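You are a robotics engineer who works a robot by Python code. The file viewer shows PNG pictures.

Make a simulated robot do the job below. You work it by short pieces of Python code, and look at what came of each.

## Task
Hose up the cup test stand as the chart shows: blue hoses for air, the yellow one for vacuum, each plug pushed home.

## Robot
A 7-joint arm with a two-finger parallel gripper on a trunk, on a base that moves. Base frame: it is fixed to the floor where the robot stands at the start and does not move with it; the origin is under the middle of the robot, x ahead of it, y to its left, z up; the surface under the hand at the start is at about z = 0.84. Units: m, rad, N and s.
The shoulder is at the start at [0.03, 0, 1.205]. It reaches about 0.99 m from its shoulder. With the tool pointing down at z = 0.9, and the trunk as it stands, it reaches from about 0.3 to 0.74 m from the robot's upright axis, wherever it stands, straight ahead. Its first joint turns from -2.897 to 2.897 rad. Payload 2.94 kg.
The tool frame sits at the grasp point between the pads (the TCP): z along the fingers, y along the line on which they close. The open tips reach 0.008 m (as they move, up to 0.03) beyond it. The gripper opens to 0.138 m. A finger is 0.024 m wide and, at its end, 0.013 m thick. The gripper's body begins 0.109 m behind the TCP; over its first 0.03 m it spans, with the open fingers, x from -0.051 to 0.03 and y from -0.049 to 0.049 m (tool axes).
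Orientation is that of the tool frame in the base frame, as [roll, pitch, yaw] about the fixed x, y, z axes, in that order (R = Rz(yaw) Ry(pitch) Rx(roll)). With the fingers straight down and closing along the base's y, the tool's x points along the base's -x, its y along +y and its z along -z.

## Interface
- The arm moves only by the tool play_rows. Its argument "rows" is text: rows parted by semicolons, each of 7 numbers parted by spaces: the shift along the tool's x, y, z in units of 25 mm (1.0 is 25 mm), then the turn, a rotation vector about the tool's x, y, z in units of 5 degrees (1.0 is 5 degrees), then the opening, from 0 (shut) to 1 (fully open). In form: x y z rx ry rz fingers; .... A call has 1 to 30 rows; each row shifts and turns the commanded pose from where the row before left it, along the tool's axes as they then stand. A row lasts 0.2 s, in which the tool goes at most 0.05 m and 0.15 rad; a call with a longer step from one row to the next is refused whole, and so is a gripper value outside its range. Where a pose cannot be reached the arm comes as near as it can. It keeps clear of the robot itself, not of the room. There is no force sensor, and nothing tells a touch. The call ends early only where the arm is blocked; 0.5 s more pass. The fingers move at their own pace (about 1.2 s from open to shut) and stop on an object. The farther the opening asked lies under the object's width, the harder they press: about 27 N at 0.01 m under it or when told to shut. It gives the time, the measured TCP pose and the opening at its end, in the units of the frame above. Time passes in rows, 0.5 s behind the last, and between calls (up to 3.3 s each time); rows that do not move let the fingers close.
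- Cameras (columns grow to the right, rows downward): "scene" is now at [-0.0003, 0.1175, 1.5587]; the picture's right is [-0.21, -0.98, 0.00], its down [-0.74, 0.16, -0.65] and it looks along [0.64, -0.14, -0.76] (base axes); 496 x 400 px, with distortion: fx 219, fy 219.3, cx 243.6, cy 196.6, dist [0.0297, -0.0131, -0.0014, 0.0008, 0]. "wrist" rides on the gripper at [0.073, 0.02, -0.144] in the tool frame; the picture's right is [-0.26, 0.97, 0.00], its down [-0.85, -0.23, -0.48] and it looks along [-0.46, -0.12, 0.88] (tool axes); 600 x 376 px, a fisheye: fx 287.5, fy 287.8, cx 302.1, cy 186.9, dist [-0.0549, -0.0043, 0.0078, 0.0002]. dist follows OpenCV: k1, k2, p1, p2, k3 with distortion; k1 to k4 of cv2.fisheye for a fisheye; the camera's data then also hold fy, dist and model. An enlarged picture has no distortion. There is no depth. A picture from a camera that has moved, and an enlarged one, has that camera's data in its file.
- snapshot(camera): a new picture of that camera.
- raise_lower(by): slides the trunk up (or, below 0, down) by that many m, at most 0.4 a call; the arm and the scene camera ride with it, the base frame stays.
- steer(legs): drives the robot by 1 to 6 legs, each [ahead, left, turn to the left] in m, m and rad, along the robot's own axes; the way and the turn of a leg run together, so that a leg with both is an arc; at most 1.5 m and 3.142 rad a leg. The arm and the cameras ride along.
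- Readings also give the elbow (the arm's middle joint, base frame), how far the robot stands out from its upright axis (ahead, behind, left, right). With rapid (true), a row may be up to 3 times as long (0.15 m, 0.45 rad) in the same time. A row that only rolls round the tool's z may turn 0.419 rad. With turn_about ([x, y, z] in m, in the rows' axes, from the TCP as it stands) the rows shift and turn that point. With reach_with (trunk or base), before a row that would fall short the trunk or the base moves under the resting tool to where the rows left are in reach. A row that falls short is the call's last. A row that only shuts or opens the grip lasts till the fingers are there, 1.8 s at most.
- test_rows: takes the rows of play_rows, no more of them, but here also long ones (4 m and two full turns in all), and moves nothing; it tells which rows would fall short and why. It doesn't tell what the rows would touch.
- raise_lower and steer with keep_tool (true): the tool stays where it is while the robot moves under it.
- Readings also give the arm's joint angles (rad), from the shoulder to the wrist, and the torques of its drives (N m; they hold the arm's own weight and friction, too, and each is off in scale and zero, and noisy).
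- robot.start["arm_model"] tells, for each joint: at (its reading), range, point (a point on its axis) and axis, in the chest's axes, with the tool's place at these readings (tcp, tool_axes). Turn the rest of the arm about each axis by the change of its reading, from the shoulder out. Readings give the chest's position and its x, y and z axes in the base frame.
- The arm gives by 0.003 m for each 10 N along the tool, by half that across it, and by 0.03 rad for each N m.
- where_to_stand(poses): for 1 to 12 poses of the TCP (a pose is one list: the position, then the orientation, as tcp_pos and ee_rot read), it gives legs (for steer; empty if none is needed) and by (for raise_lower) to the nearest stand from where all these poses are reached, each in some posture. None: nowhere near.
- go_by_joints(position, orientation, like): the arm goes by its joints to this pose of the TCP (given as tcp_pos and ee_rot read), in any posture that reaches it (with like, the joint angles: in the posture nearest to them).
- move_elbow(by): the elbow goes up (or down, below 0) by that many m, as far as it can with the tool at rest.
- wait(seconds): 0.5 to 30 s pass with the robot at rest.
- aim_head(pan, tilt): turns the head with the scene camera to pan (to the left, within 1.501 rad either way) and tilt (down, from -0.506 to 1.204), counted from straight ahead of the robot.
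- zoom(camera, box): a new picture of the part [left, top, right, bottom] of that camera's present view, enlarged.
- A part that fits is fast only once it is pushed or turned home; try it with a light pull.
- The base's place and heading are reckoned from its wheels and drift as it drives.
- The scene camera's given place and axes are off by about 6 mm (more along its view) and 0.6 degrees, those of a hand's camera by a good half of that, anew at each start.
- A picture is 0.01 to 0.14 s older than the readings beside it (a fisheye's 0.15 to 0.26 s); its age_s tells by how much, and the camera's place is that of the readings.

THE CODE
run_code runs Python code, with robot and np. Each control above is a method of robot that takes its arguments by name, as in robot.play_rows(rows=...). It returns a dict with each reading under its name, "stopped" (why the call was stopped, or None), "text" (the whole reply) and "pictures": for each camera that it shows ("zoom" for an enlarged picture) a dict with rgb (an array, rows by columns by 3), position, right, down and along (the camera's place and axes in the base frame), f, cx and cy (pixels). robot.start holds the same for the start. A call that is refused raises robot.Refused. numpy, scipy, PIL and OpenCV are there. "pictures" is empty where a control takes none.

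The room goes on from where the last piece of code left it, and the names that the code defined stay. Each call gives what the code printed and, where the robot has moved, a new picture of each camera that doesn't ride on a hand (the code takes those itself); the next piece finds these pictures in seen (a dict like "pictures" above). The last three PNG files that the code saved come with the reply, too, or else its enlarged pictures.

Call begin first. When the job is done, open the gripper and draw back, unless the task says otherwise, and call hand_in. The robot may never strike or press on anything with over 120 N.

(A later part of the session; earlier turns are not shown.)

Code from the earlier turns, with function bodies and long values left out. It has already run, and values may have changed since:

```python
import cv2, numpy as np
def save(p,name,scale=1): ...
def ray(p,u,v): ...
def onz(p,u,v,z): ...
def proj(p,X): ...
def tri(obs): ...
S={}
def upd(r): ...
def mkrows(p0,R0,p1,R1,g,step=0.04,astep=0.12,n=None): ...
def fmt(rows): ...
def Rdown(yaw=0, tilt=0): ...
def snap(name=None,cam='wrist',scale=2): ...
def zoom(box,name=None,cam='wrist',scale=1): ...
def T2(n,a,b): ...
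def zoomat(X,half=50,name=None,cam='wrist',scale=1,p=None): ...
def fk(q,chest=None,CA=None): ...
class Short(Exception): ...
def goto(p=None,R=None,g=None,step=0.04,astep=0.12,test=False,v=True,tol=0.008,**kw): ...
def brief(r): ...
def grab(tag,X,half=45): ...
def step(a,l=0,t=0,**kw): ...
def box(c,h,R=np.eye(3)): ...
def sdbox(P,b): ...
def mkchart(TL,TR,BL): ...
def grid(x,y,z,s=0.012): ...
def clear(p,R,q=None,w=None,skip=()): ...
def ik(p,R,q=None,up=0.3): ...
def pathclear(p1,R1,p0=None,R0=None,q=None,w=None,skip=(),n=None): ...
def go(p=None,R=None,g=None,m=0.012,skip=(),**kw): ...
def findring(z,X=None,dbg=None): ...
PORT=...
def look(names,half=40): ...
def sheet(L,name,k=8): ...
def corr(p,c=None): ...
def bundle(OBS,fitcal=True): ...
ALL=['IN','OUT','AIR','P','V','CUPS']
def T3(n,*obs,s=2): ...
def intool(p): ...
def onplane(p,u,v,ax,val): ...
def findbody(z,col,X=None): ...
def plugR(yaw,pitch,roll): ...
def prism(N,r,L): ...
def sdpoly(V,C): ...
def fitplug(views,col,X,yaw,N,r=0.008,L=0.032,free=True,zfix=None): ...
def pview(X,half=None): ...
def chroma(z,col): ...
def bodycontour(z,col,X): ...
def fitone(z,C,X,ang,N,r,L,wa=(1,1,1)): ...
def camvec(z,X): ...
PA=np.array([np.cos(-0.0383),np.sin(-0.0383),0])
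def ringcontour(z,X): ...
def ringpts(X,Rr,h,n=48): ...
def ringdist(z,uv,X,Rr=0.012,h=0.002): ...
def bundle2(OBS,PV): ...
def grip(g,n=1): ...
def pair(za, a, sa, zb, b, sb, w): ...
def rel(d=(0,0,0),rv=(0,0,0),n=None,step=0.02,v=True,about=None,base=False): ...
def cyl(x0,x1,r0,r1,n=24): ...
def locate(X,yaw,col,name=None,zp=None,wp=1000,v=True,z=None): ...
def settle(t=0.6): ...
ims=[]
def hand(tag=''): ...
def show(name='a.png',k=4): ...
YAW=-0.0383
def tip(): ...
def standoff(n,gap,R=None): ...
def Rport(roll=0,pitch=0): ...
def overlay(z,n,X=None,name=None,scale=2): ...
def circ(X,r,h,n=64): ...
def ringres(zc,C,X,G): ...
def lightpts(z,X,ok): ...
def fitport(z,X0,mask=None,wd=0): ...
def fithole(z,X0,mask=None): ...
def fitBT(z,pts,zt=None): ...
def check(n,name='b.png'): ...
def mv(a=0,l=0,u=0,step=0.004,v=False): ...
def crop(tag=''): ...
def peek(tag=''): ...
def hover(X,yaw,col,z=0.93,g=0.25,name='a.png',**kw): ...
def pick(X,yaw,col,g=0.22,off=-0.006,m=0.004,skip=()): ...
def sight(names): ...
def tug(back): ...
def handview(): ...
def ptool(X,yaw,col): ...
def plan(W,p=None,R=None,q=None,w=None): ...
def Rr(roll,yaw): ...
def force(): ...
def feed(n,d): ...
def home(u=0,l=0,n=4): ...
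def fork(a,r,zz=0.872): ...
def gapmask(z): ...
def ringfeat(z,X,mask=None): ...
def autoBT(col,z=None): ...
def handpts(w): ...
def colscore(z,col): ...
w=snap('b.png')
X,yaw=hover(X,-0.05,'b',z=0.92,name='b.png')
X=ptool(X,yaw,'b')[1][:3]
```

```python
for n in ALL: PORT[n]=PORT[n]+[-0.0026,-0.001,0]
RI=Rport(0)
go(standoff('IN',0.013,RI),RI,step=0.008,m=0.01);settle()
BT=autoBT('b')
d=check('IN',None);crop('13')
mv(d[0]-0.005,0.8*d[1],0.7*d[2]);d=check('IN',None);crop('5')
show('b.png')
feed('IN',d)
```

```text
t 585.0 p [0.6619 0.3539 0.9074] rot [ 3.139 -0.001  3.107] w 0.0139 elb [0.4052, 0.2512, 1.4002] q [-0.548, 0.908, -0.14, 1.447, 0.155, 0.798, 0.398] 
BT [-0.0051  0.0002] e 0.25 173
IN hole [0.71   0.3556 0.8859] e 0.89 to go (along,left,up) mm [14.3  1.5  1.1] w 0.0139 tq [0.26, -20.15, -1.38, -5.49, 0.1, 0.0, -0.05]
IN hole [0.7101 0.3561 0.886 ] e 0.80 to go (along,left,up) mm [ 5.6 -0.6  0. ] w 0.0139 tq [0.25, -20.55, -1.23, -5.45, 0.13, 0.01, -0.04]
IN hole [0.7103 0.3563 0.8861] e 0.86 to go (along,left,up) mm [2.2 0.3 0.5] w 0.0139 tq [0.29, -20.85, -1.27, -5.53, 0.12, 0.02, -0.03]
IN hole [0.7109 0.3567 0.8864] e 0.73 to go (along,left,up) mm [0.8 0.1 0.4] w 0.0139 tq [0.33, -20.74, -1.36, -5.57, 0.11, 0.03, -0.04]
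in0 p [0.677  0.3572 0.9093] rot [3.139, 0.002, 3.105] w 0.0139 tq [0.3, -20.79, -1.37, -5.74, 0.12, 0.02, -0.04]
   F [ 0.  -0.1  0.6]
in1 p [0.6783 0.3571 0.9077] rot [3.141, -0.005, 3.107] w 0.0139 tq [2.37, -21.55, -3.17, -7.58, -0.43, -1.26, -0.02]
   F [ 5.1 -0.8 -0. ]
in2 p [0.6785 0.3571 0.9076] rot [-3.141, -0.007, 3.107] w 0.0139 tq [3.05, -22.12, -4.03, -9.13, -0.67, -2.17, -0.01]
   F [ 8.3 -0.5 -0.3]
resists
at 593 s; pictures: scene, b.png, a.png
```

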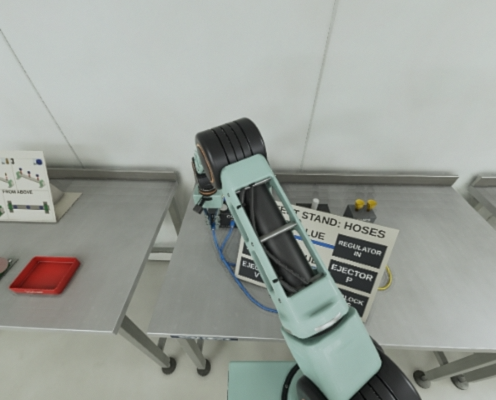

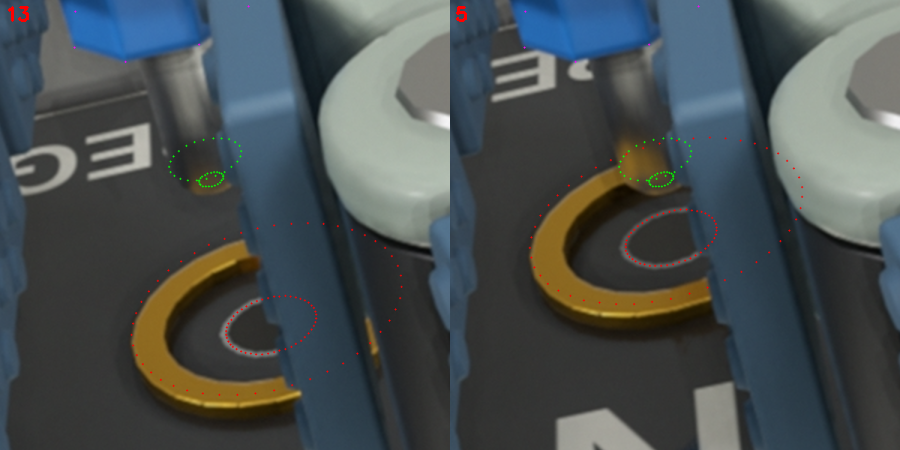

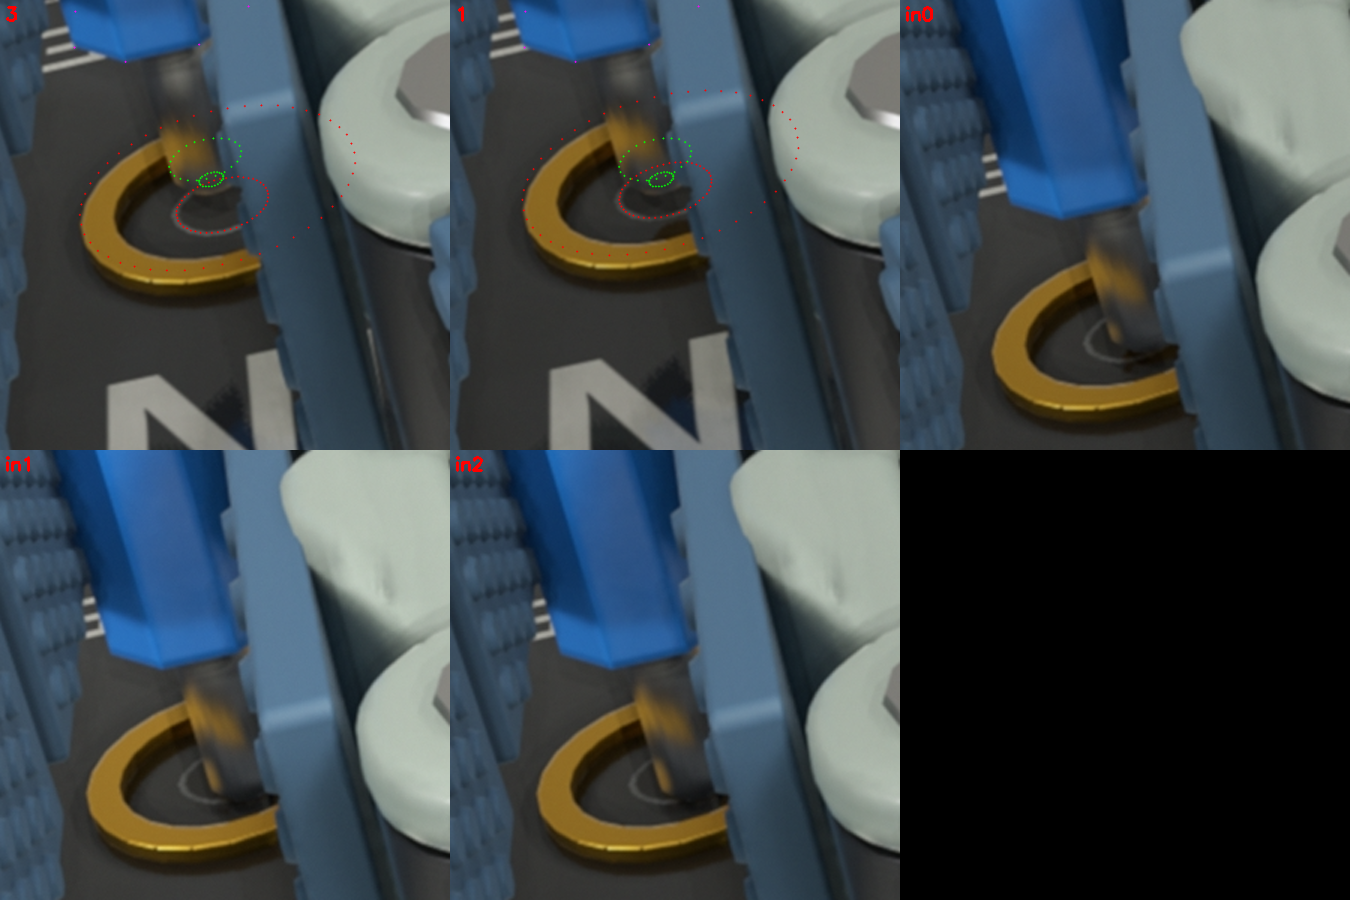

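```python
mv(-0.008);d=check('IN',None);crop('back')
mv(0,-0.001,-0.0016);d=check('IN',None);crop('shift')
for i,a in enumerate((0.002,0.002,0.002,0.003)):
    mv(a);peek('in%d'%i);F=force();print('   F',np.round(F,1))
    if abs(F[0])>5: print('resists');break
show('a.png',3)
```

```text
IN hole [0.7104 0.355  0.8863] e 0.86 to go (along,left,up) mm [ 0.2 -1.  -0.9] w 0.0139 tq [0.05, -20.52, -1.26, -5.5, 0.12, 0.07, 0.0]
IN hole [0.7104 0.3562 0.8861] e -1.00 to go (along,left,up) mm [0.  0.5 1. ] w 0.0139 tq [0.3, -20.66, -1.27, -5.5, 0.1, 0.1, -0.06]
in0 p [0.6765 0.3547 0.9072] rot [3.14, 0.003, 3.105] w 0.0139 tq [0.41, -20.66, -1.34, -5.68, 0.1, 0.0, -0.04]
   F [ 0.1 -0.1  0.4]
in1 p [0.6799 0.3557 0.9062] rot [3.14, 0.0, 3.106] w 0.0139 tq [1.25, -20.87, -2.1, -5.88, -0.15, -0.02, -0.03]
   F [ 0.7 -1.2  1. ]
in2 p [0.6819 0.3565 0.9059] rot [3.14, 0.0, 3.106] w 0.0139 tq [1.15, -21.22, -2.2, -5.94, -0.18, -0.15, 0.0]
   F [ 1.  -1.1  1.1]
in3 p [0.6824 0.3554 0.9069] rot [-3.141, -0.004, 3.107] w 0.0139 tq [1.44, -22.33, -2.69, -7.24, -0.24, -0.83, -0.02]
   F [ 3.3 -0.5  1.7]
at 600 s; pictures: scene, a.png
```

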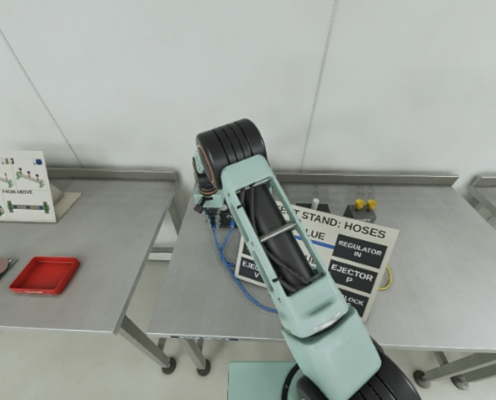

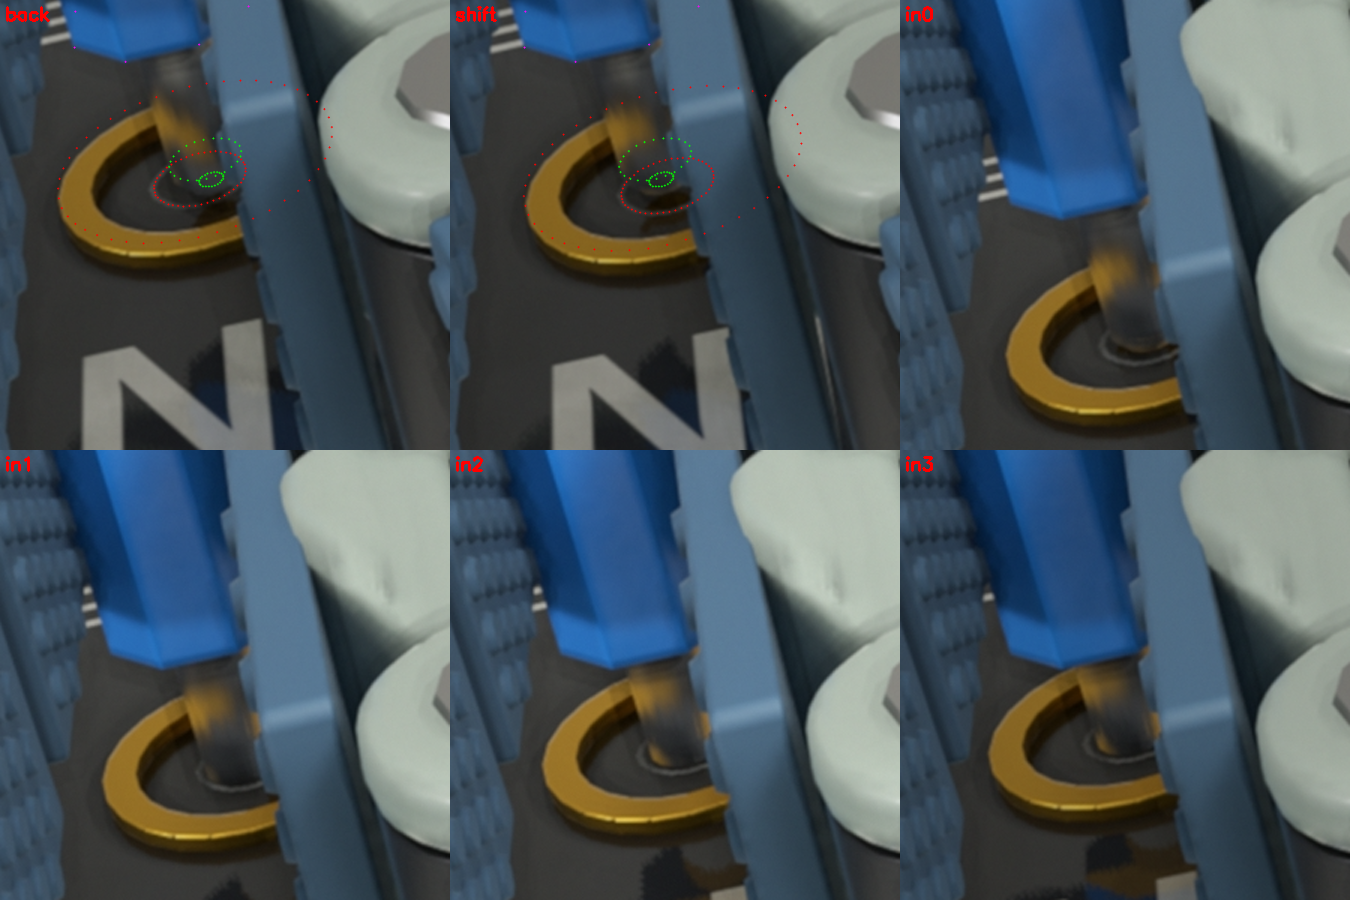

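```python
import inspect
mv(0.003)
print(force())
print(S['p'],S['g'])
```

```text
[ 2.8523 -0.2845  0.6642]
[0.6865 0.3555 0.9065] 0.055
at 601 s; pictures: scene
```

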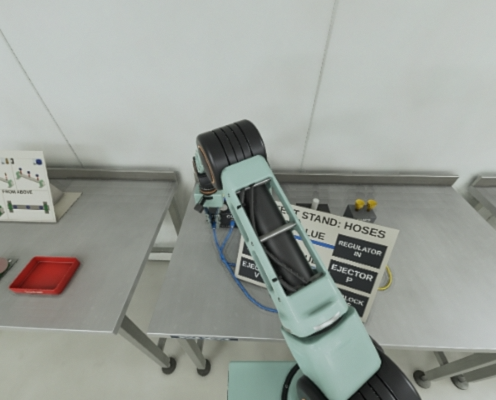

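```python
home(u=-0.0005)
print(S['p'],S['g'],force())
```

```text
a p [0.6871 0.3551 0.9066] rot [3.14, -0.006, 3.105] w 0.0139 tq [1.98, -22.07, -2.92, -7.82, -0.35, -1.51, -0.03]
   F [ 5.6 -0.1  0. ]
b0 p [0.6891 0.3554 0.9076] rot [-3.137, -0.017, 3.103] w 0.0139 tq [2.5, -22.65, -3.31, -9.15, -0.49, -2.4, -0.08]
   F [ 8.7  0.6 -0.5]
b1 p [0.6897 0.3566 0.9082] rot [-3.14, -0.02, 3.106] w 0.0139 tq [3.5, -23.27, -4.51, -9.98, -0.86, -2.94, -0.01]
   F [11.  -0.2 -0.2]
b2 p [0.6932 0.3551 0.9077] rot [-3.14, -0.018, 3.107] w 0.0139 tq [3.19, -23.3, -4.09, -9.45, -0.79, -2.64, -0.02]
   F [ 9.8 -0.2  0.1]
b3 p [0.6933 0.3551 0.9078] rot [-3.139, -0.022, 3.106] w 0.0139 tq [4.79, -24.14, -5.29, -11.63, -1.18, -4.24, -0.05]
   F [15.5  0.3 -1.1]
[0.6933 0.3551 0.9078] 0.02 [15.5407  0.2694 -1.1448]
at 607 s; pictures: scene, a.png
```

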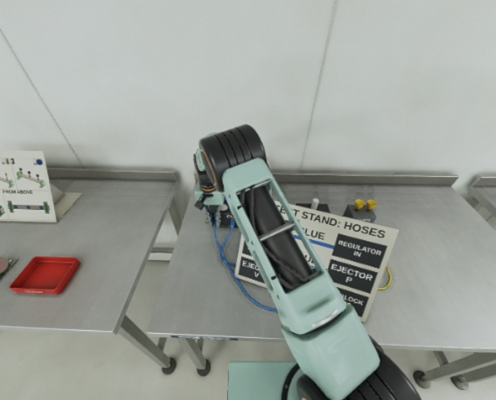

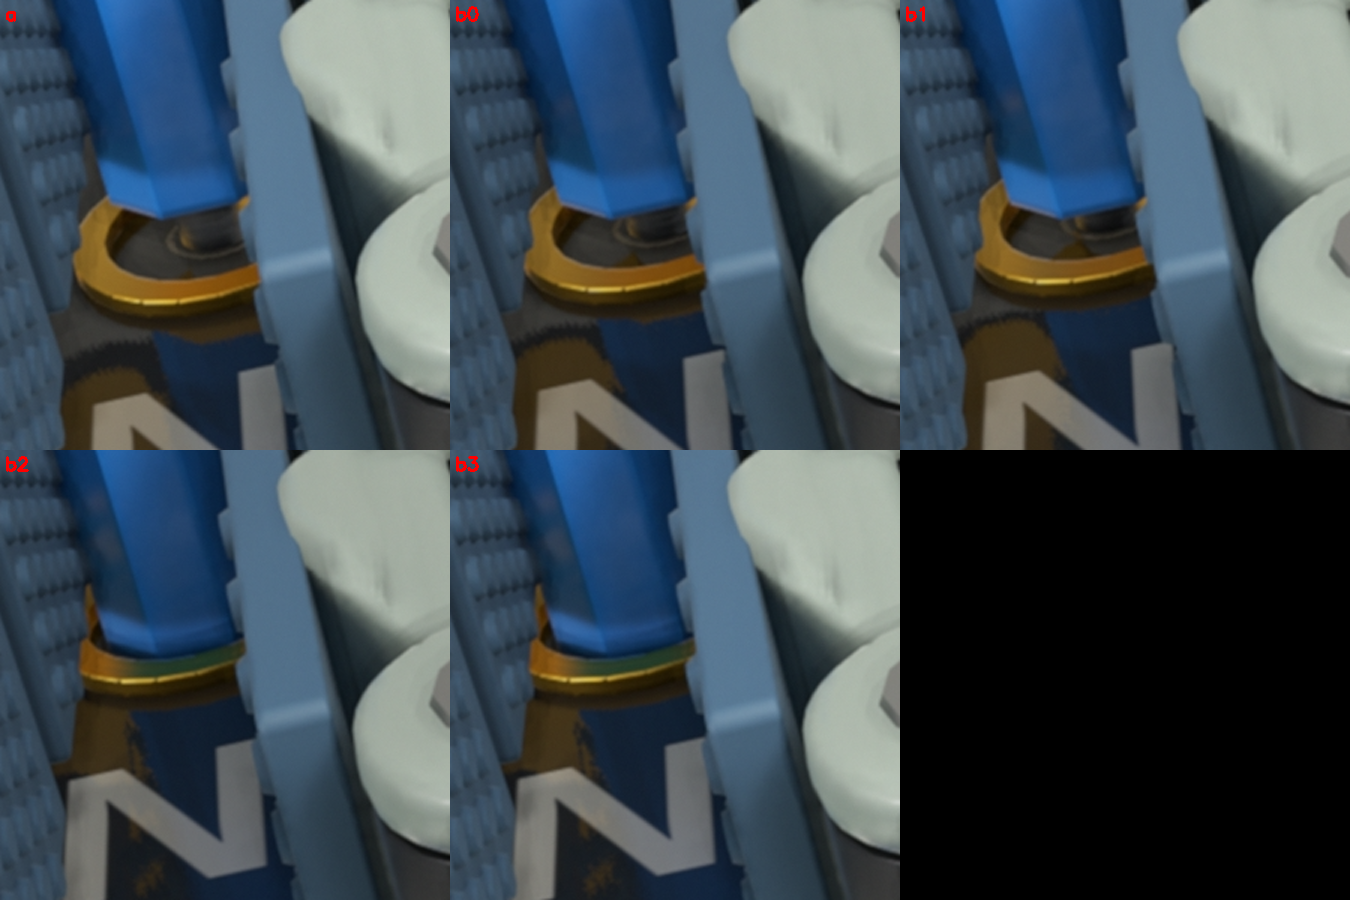

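```python
tug(0.0095)
print(S['p'],S['g'],force())
```

```text
relax p [0.6928 0.3549 0.9072] rot [3.137, 0.003, 3.108] w 0.0139 tq [0.8, -20.59, -1.72, -4.53, -0.16, 0.88, 0.01]
pull5 p [0.6929 0.3554 0.9057] rot [3.139, 0.011, 3.106] w 0.0139 tq [-1.37, -19.47, 0.5, -1.87, 0.56, 2.73, 0.02]
back p [0.6931 0.3554 0.906 ] rot [3.138, 0.004, 3.108] w 0.0139 tq [1.39, -20.16, -1.98, -3.98, -0.2, 0.81, 0.02]
moved under pull mm 0.1
[0.6931 0.3554 0.906 ] 0.02 [-1.9276 -2.605   0.6397]
at 611 s; pictures: scene, 1386_zoom.png, 1389_zoom.png, 1392_zoom.png
```

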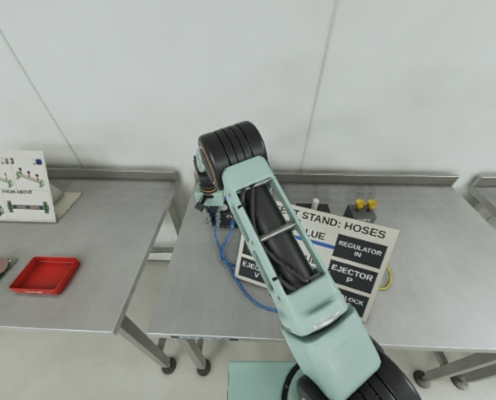

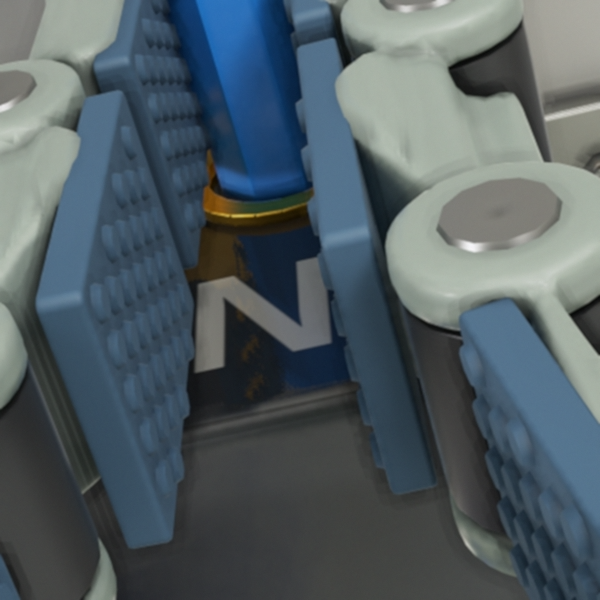

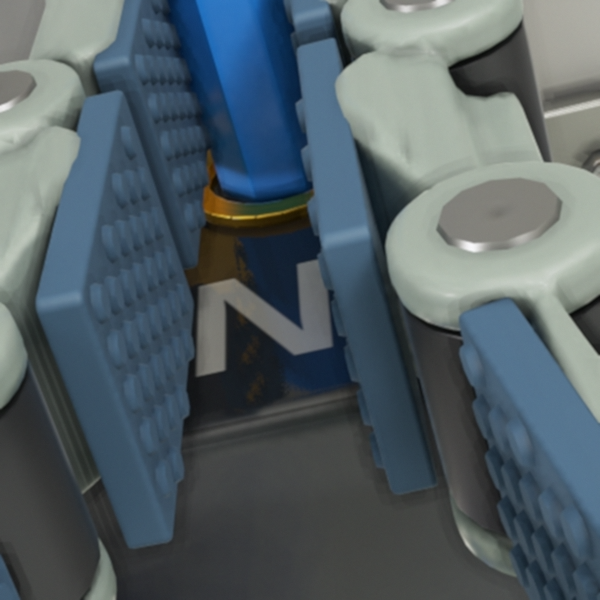

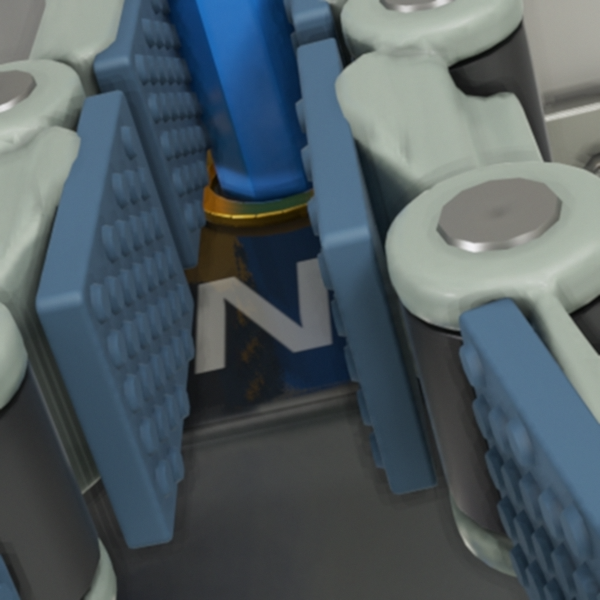

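```python
grip(0.22);settle()
go(S['p']-S['R'][:,2]*0.035-PA*0.004,m=0.0,step=0.012)
go(np.array([0.665,0.345,1.02]),m=0.005,step=0.025)
settle()
snap('w.png','wrist')
print(S['p'])
```

```text
t 613.5 p [0.6885 0.3539 0.9402] rot [ 3.14  -0.006  3.107] w 0.0309 elb [0.4124, 0.243, 1.3982] q [-0.518, 0.906, -0.138, 1.328, 0.143, 0.92, 0.386] 
t 614.7 p [0.6657 0.3476 1.0201] rot [ 3.14  -0.006  3.107] w 0.0309 elb [0.3794, 0.2277, 1.4535] q [-0.536, 0.726, -0.15, 1.419, 0.124, 1.007, 0.4] 
[0.6658 0.3476 1.02  ]
at 615 s; pictures: scene, w.png
```

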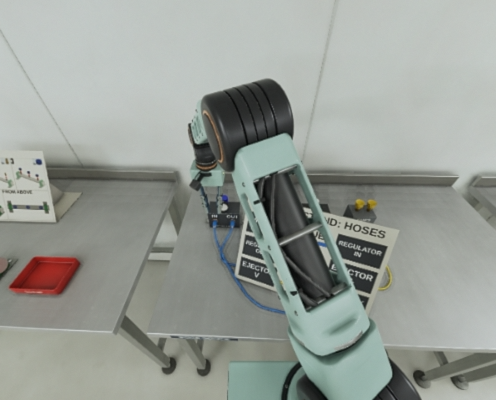

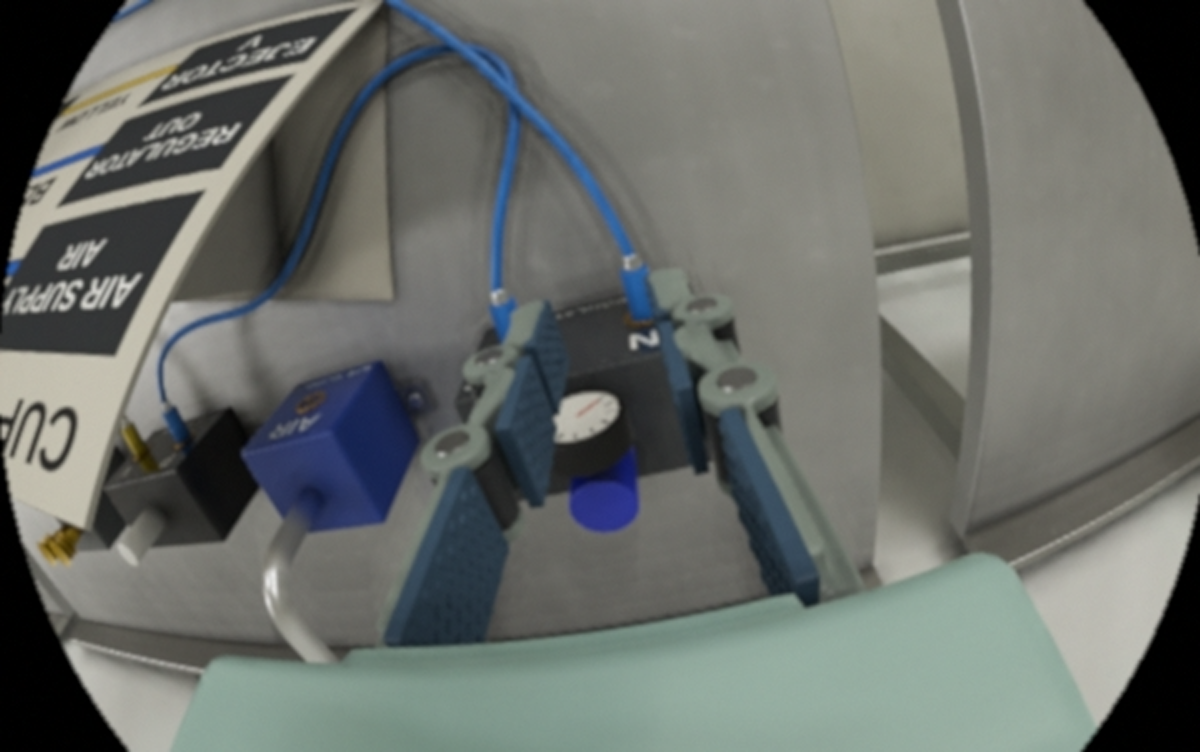

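```python
go(np.array([0.62,0.36,1.12]),m=0.01,step=0.03)
print(S['r'].keys())
```

```text
t 616.6 p [0.6163 0.3579 1.1224] rot [ 3.14  -0.006  3.107] w 0.0309 elb [0.3158, 0.2126, 1.5015] q [-0.634, 0.515, -0.195, 1.477, 0.11, 1.161, 0.461] 
dict_keys(['stopped', 'text', 'clock', 'tcp_pos', 'ee_rot', 'gripper_width', 'joint angles', 'joint torques', 'elbow', "joints allow a turn about the tool's z of", 'trunk travel left (down, up)', 'robot x, y, heading', 'stands out', 'chest position', 'chest axes', 'head pan, tilt', 'pictures'])
at 617 s; pictures: scene
```

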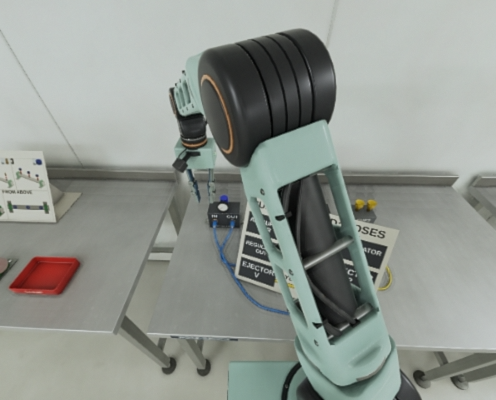

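```python
plan([((0.53,0.40,1.15),Rdown(-0.3))])
go((0.56,0.42,1.16),Rdown(-0.3),m=0.02)
step(-0.09,0)
print(S['p'])
snap('s.png','scene')
```

```text
[0.53 0.4  1.15] [(0.1035, 'fing', 'chart', 0.0), (0.1459, 'fing', 'gauge', 0.0), (0.155, 'body', 'chart', 0.0)] e0.0000 [-0.84  0.36 -0.22  1.64  0.08  1.16  0.9 ]
t 617.6 p [0.5634 0.4199 1.1579] rot [3.141 0.008 2.842] w 0.0309 elb [0.2791, 0.2302, 1.5139] q [-0.817, 0.45, -0.225, 1.471, 0.096, 1.227, 0.894] 
dt 1.5 [0.0241, 0.0964, 0.013] None
[0.4737 0.4198 1.1587]
at 620 s; pictures: scene, s.png
```

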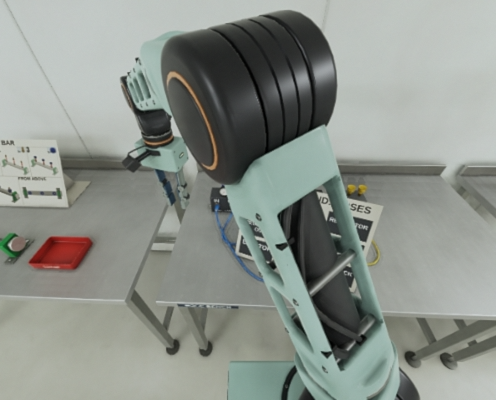

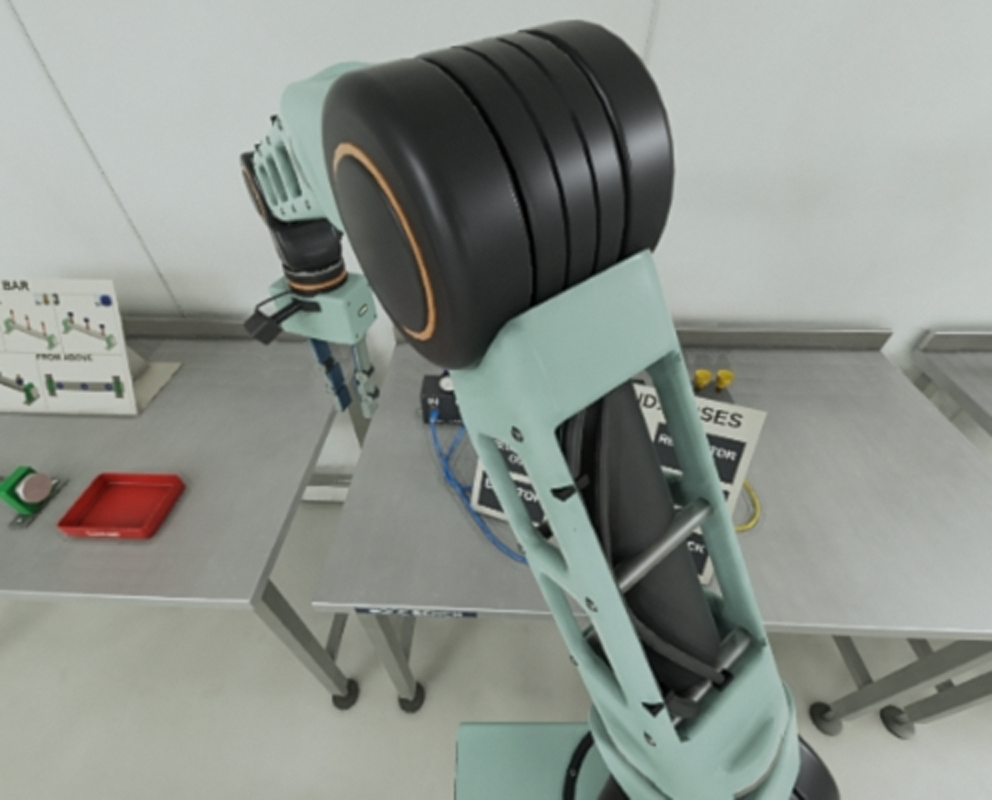

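```python
W=[((0.42,0.30,1.10),Rdown(-1.0)),((0.37,0.15,1.05),Rdown(-1.6)),((0.36,0.05,1.0),Rdown(-1.85))]
plan(W)
```

```text
[0.42 0.3  1.1 ] [(0.1581, 'fing', 'chart', 1.0), (0.2003, 'body', 'chart', 1.0), (0.23, 'fing', 'table', 1.0)] e0.0000 [-0.85  0.24 -0.39  1.97  0.11  0.95  1.42]
[0.37 0.15 1.05] [(0.125, 'fing', 'chart', 1.0), (0.1699, 'body', 'chart', 1.0), (0.18, 'fing', 'table', 1.0)] e0.0000 [-0.73  0.09 -0.58  2.34  0.07  0.72  1.71]
[0.36 0.05 1.  ] [(0.0803, 'fing', 'chart', 1.0), (0.1282, 'body', 'chart', 1.0), (0.13, 'fing', 'table', 1.0)] e0.0000 [-0.48  0.22 -0.68  2.42  0.26  0.56  1.46]
at 620 s; pictures: none, as the robot has not moved
```

```python
for p,R in W: go(p,R,m=0.02,step=0.035)
settle()
w=snap('w.png')
```

```text
t 621.3 p [0.419  0.2988 1.1009] rot [3.141 0.008 2.14 ] w 0.0309 elb [0.1401, 0.1747, 1.5505] q [-0.841, 0.236, -0.377, 1.972, 0.096, 0.951, 1.431] 
t 622.9 p [0.3677 0.1527 1.0474] rot [-3.135 -0.007  1.541] w 0.0309 elb [0.1169, 0.1192, 1.5617] q [-0.696, 0.096, -0.55, 2.342, 0.087, 0.724, 1.693] 
t 624.3 p [0.3613 0.0493 1.0016] rot [-3.141  0.006  1.297] w 0.0309 elb [0.1589, 0.1234, 1.5518] q [-0.45, 0.216, -0.642, 2.417, 0.234, 0.564, 1.477]
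at 625 s; pictures: scene, w.png
```

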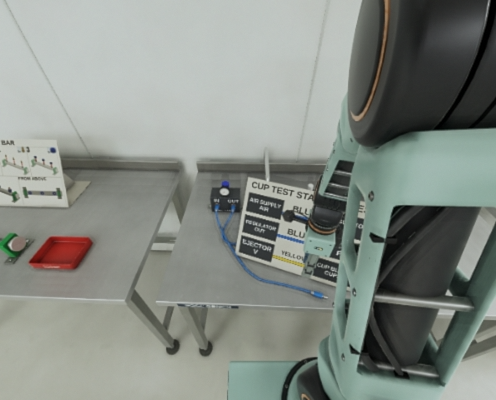

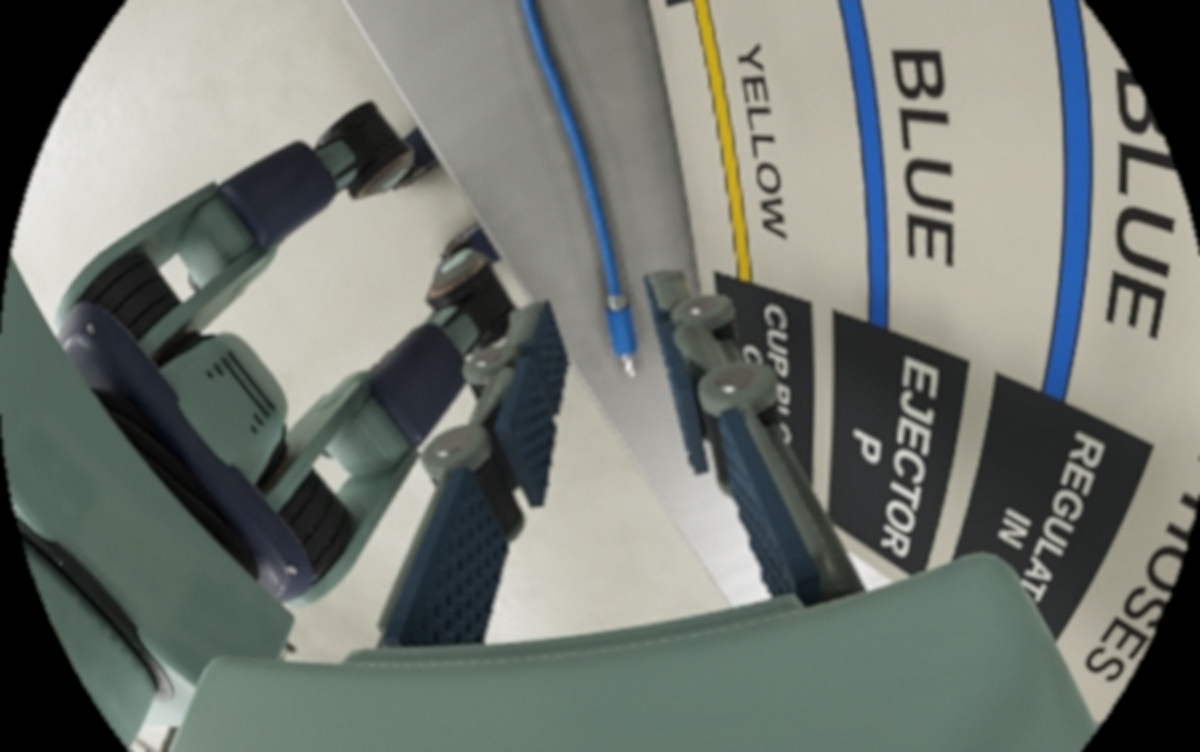

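```python
wc=corr(w)
X=onz(wc,622/2,330/2,0.8468);N=onz(wc,630/2,373/2,0.8468);F=onz(wc,616/2,298/2,0.8468)
print(X,N,F,np.arctan2(*(N-F)[[1,0]]))
print('chart edge',[onz(wc,u/2,v/2,0.842) for u,v in((660,50),(680,170),(697,270))])
print('table edge',[onz(wc,u/2,v/2,0.84) for u,v in((420,130),(620,440),(700,560))])
yaw=np.arctan2(*(N-F)[[1,0]])
x,xz=locate(X,yaw,'b','a.png')
```

```text
[ 0.339  -0.0054  0.8468] [ 0.3291 -0.0319  0.8468] [0.3459 0.0132 0.8468] -1.927716180611413
chart edge [array([0.4358, 0.1206, 0.842 ]), array([0.4118, 0.058 , 0.842 ]), array([0.3928, 0.0033, 0.842 ])]
table edge [array([0.305 , 0.1528, 0.84  ]), array([ 0.2975, -0.0749,  0.84  ]), array([ 0.2932, -0.2083,  0.84  ])]
plug [ 0.3374 -0.0089  0.8383 -1.9124 -0.      0.0877] e 0.15 on table [ 0.3397 -0.0045  0.8495] tool [-0.0615 -0.0071  0.1637]
at 625 s; pictures: a.png
```

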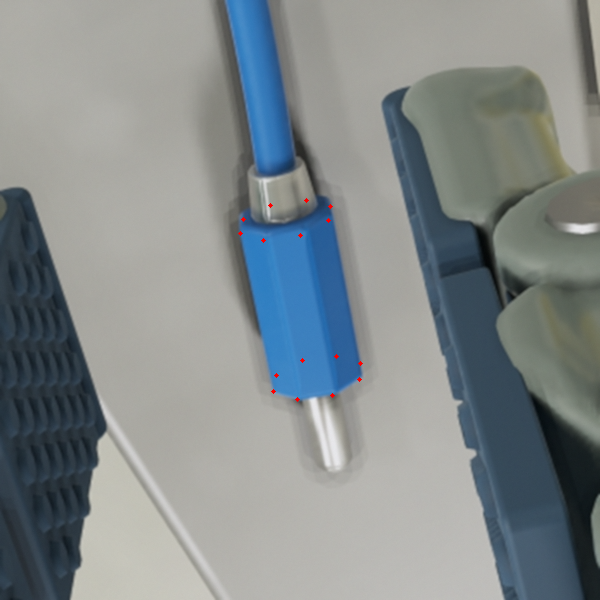

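```python
step(-0.04,0,keep_tool=True)
settle()
print(S['p'],S['q'])
X,yaw=hover(xz,x[3],'b',z=0.93,g=0.22,name='a.png',m=0.008,step=0.025)
print(X,yaw)
w=snap('w.png')
```

```text
dt 1.6 [-0.01, 0.0938, 0.01] None
[0.363  0.0495 1.0016] [-0.417  0.302 -0.606  2.299  0.293  0.606  1.454]
t 628.8 p [0.3397 0.0015 0.9313] rot [-3.139  0.004  1.229] w 0.0309 elb [0.2089, 0.1036, 1.5134] q [-0.122, 0.473, -0.452, 2.356, 0.522, 0.403, 1.15] 
plug [ 0.3412 -0.0077  0.8453 -1.9135  0.      0.0215] e 0.11 on table [ 0.3419 -0.0065  0.8495] tool [-0.0075  0.0044  0.0857]
[ 0.3412 -0.0077  0.8453] -1.9134936101060838
at 629 s; pictures: scene, a.png, w.png
```

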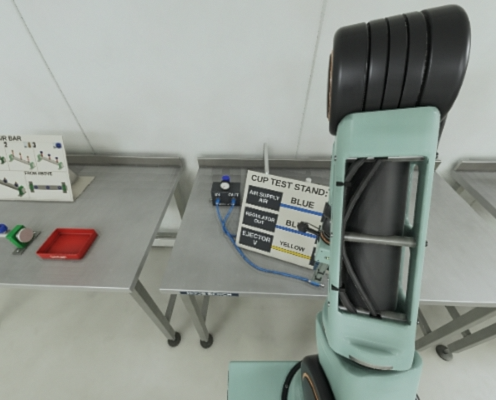

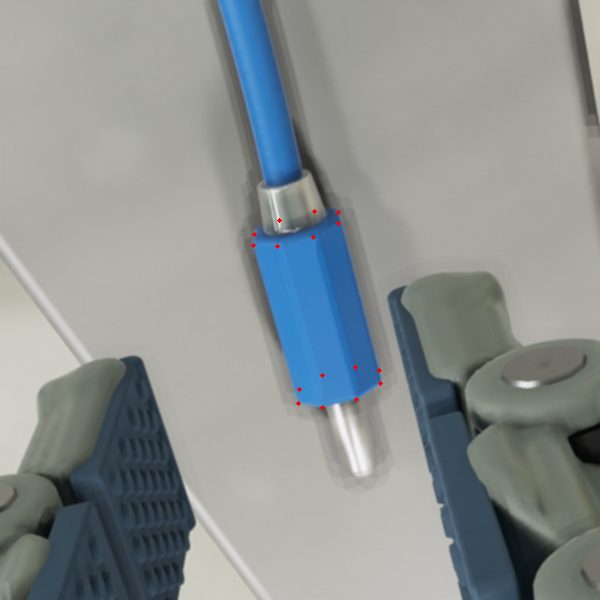

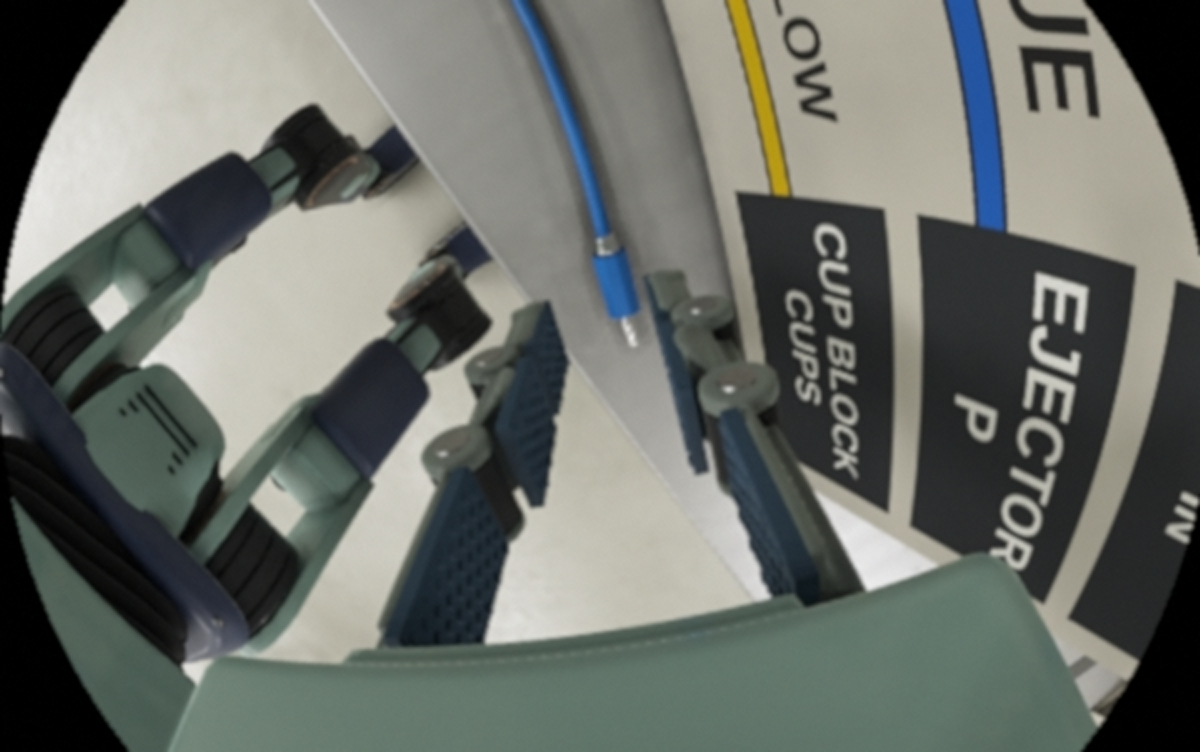

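```python
ims.clear()
X=np.array([0.3415,-0.0072,0.8468])
pick(X,yaw,'b',g=0.22)
show('a.png',3)
```

```text
t 630.4 p [ 0.345  -0.0003  0.8845] rot [ 3.139 -0.004  1.228] w 0.0309 elb [0.2494, 0.0787, 1.4842] q [0.026, 0.597, -0.297, 2.328, 0.637, 0.288, 1.033] 
[-0.0087 -0.0028  0.0379] [ 0.3395 -0.0072  0.8468 -1.9144  0.      0.0113]
before grip [-0.0052  0.001   0.0237] [ 0.3393 -0.0066  0.8468 -1.9126  0.      0.0375] [ 0.34   -0.0015  0.8705]
t 637.0 p [ 0.3405 -0.001   0.8878] rot [ 3.141 -0.008  1.231] w 0.0139 elb [0.2419, 0.0787, 1.4861] q [0.03, 0.585, -0.3, 2.34, 0.635, 0.288, 1.026]
at 637 s; pictures: scene, a.png
```

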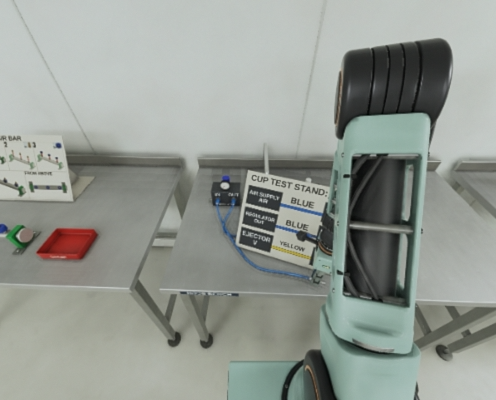

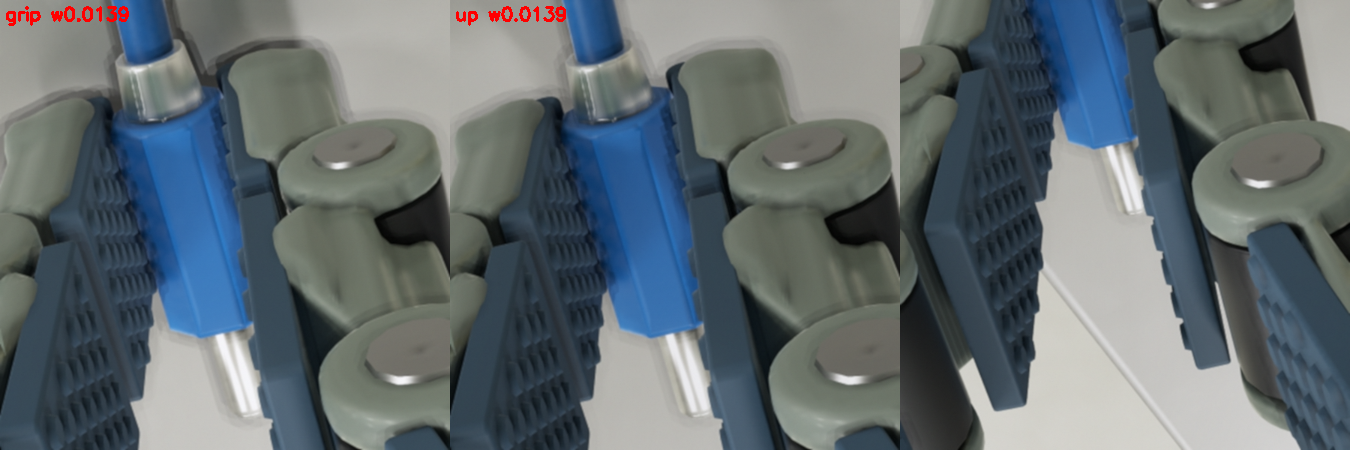

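```python
print('old',BT)
BT=autoBT('b')
W=[((0.345,0.02,0.93),Rdown(-1.9)),((0.37,0.12,0.97),Rdown(-1.8)),((0.41,0.26,1.0),Rdown(-1.6))]
plan(W)
for p,R in W: go(p,R,m=0.015,step=0.025)
settle()
ims.clear();hand('carry');show('a.png',1)
w=snap('w.png')
```

```text
old [-0.0051  0.0002  0.0222]
BT [-0.0043  0.0005] e 0.24 160
[0.345 0.02  0.93 ] [(0.0177, 'fing', 'table', 0.0), (0.0342, 'fing', 'chart', 0.0), (0.0756, 'body', 'chart', 0.0)] e0.0000 [-0.18  0.47 -0.45  2.35  0.53  0.41  1.19]
[0.37 0.12 0.97] [(0.0573, 'fing', 'chart', 0.0), (0.06, 'fing', 'table', 0.0), (0.0986, 'body', 'chart', 0.0)] e0.0000 [-0.54  0.4  -0.53  2.29  0.39  0.54  1.51]
[0.41 0.26 1.  ] [(0.0853, 'fing', 'chart', 0.0), (0.1, 'fing', 'table', 0.0), (0.1252, 'body', 'chart', 0.0)] e0.0000 [-0.79  0.46 -0.48  2.03  0.32  0.72  1.72]
t 637.8 p [0.3435 0.0199 0.9286] rot [3.14  0.009 1.238] w 0.0139 elb [0.2101, 0.1177, 1.5134] q [-0.192, 0.473, -0.464, 2.36, 0.525, 0.401, 1.199] 
t 639.3 p [0.3713 0.1204 0.9726] rot [ 3.141 -0.005  1.336] w 0.0139 elb [0.1618, 0.1628, 1.5288] q [-0.541, 0.391, -0.538, 2.286, 0.393, 0.55, 1.513] 
t 640.9 p [0.4102 0.259  0.9982] rot [3.139 0.004 1.546] w 0.0139 elb [0.1592, 0.2189, 1.5153] q [-0.787, 0.463, -0.476, 2.035, 0.312, 0.712, 1.723]
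at 641 s; pictures: scene, a.png, w.png
```

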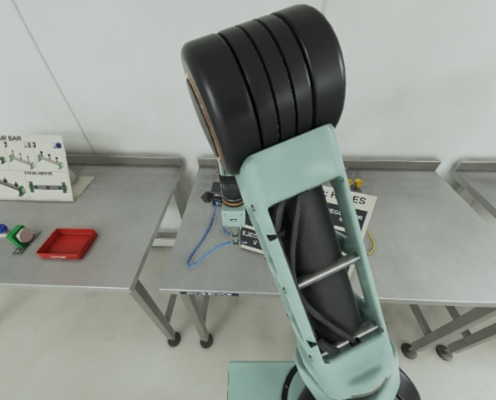

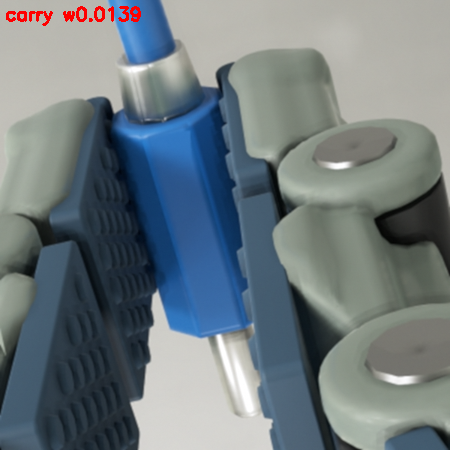

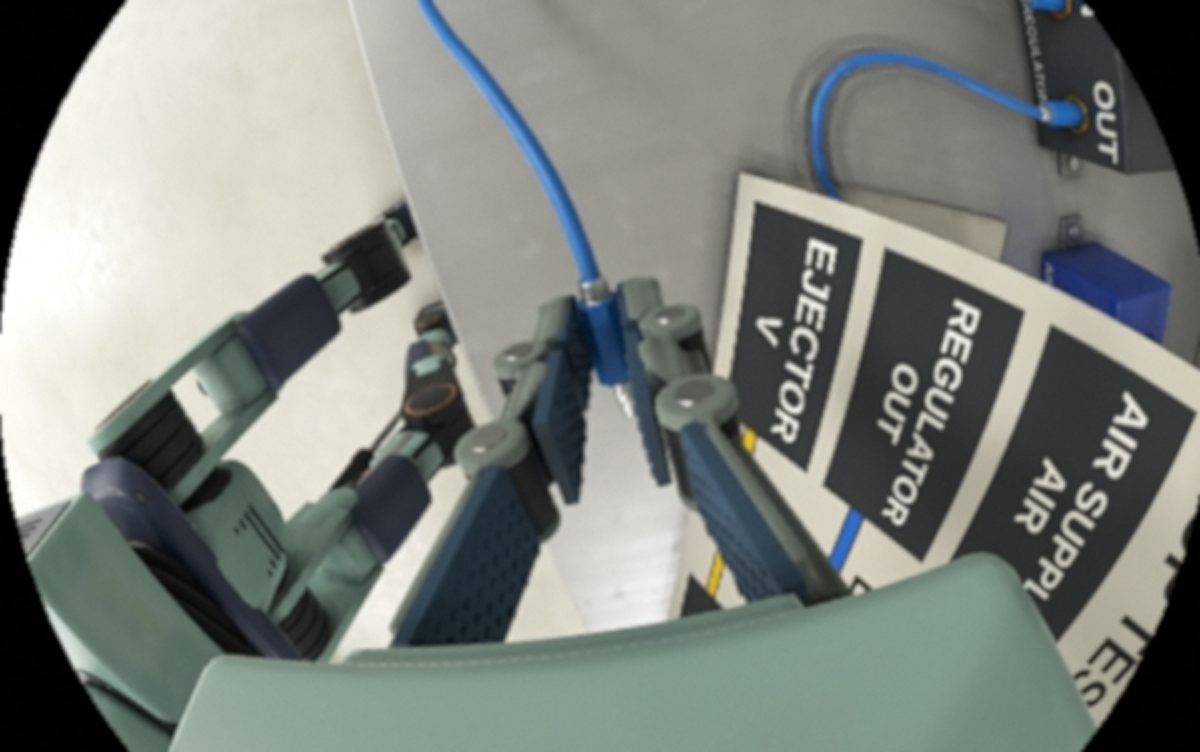

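```python
go((0.50,0.32,1.03),Rdown(-1.5),m=0.02,step=0.025)
go((0.57,0.32,1.04),Rdown(-1.5),m=0.02,step=0.025)
b=S['r']['robot x, y, heading'];print(b)
step(0.119-b[0],0,keep_tool=True)
settle();print(S['p'],S['q'],S['r']['robot x, y, heading'])
w=snap('w.png')
```

```text
t 642.9 p [0.5019 0.3195 1.0311] rot [3.141 0.001 1.639] w 0.0139 elb [0.2039, 0.2465, 1.4753] q [-0.733, 0.644, -0.435, 1.6, 0.309, 0.967, 1.712] 
t 644.3 p [0.5704 0.3197 1.0398] rot [-3.133  0.001  1.642] w 0.0139 elb [0.2519, 0.2467, 1.4329] q [-0.623, 0.798, -0.417, 1.29, 0.33, 1.131, 1.688] 
[-0.0101, 0.0938, 0.01]
dt 3.8 [0.118, 0.0989, 0.01] None
[0.5708 0.3202 1.0403] [-0.822  0.503 -0.443  1.806  0.269  0.901  1.77 ] [0.118, 0.0989, 0.01]
at 651 s; pictures: scene, w.png
```

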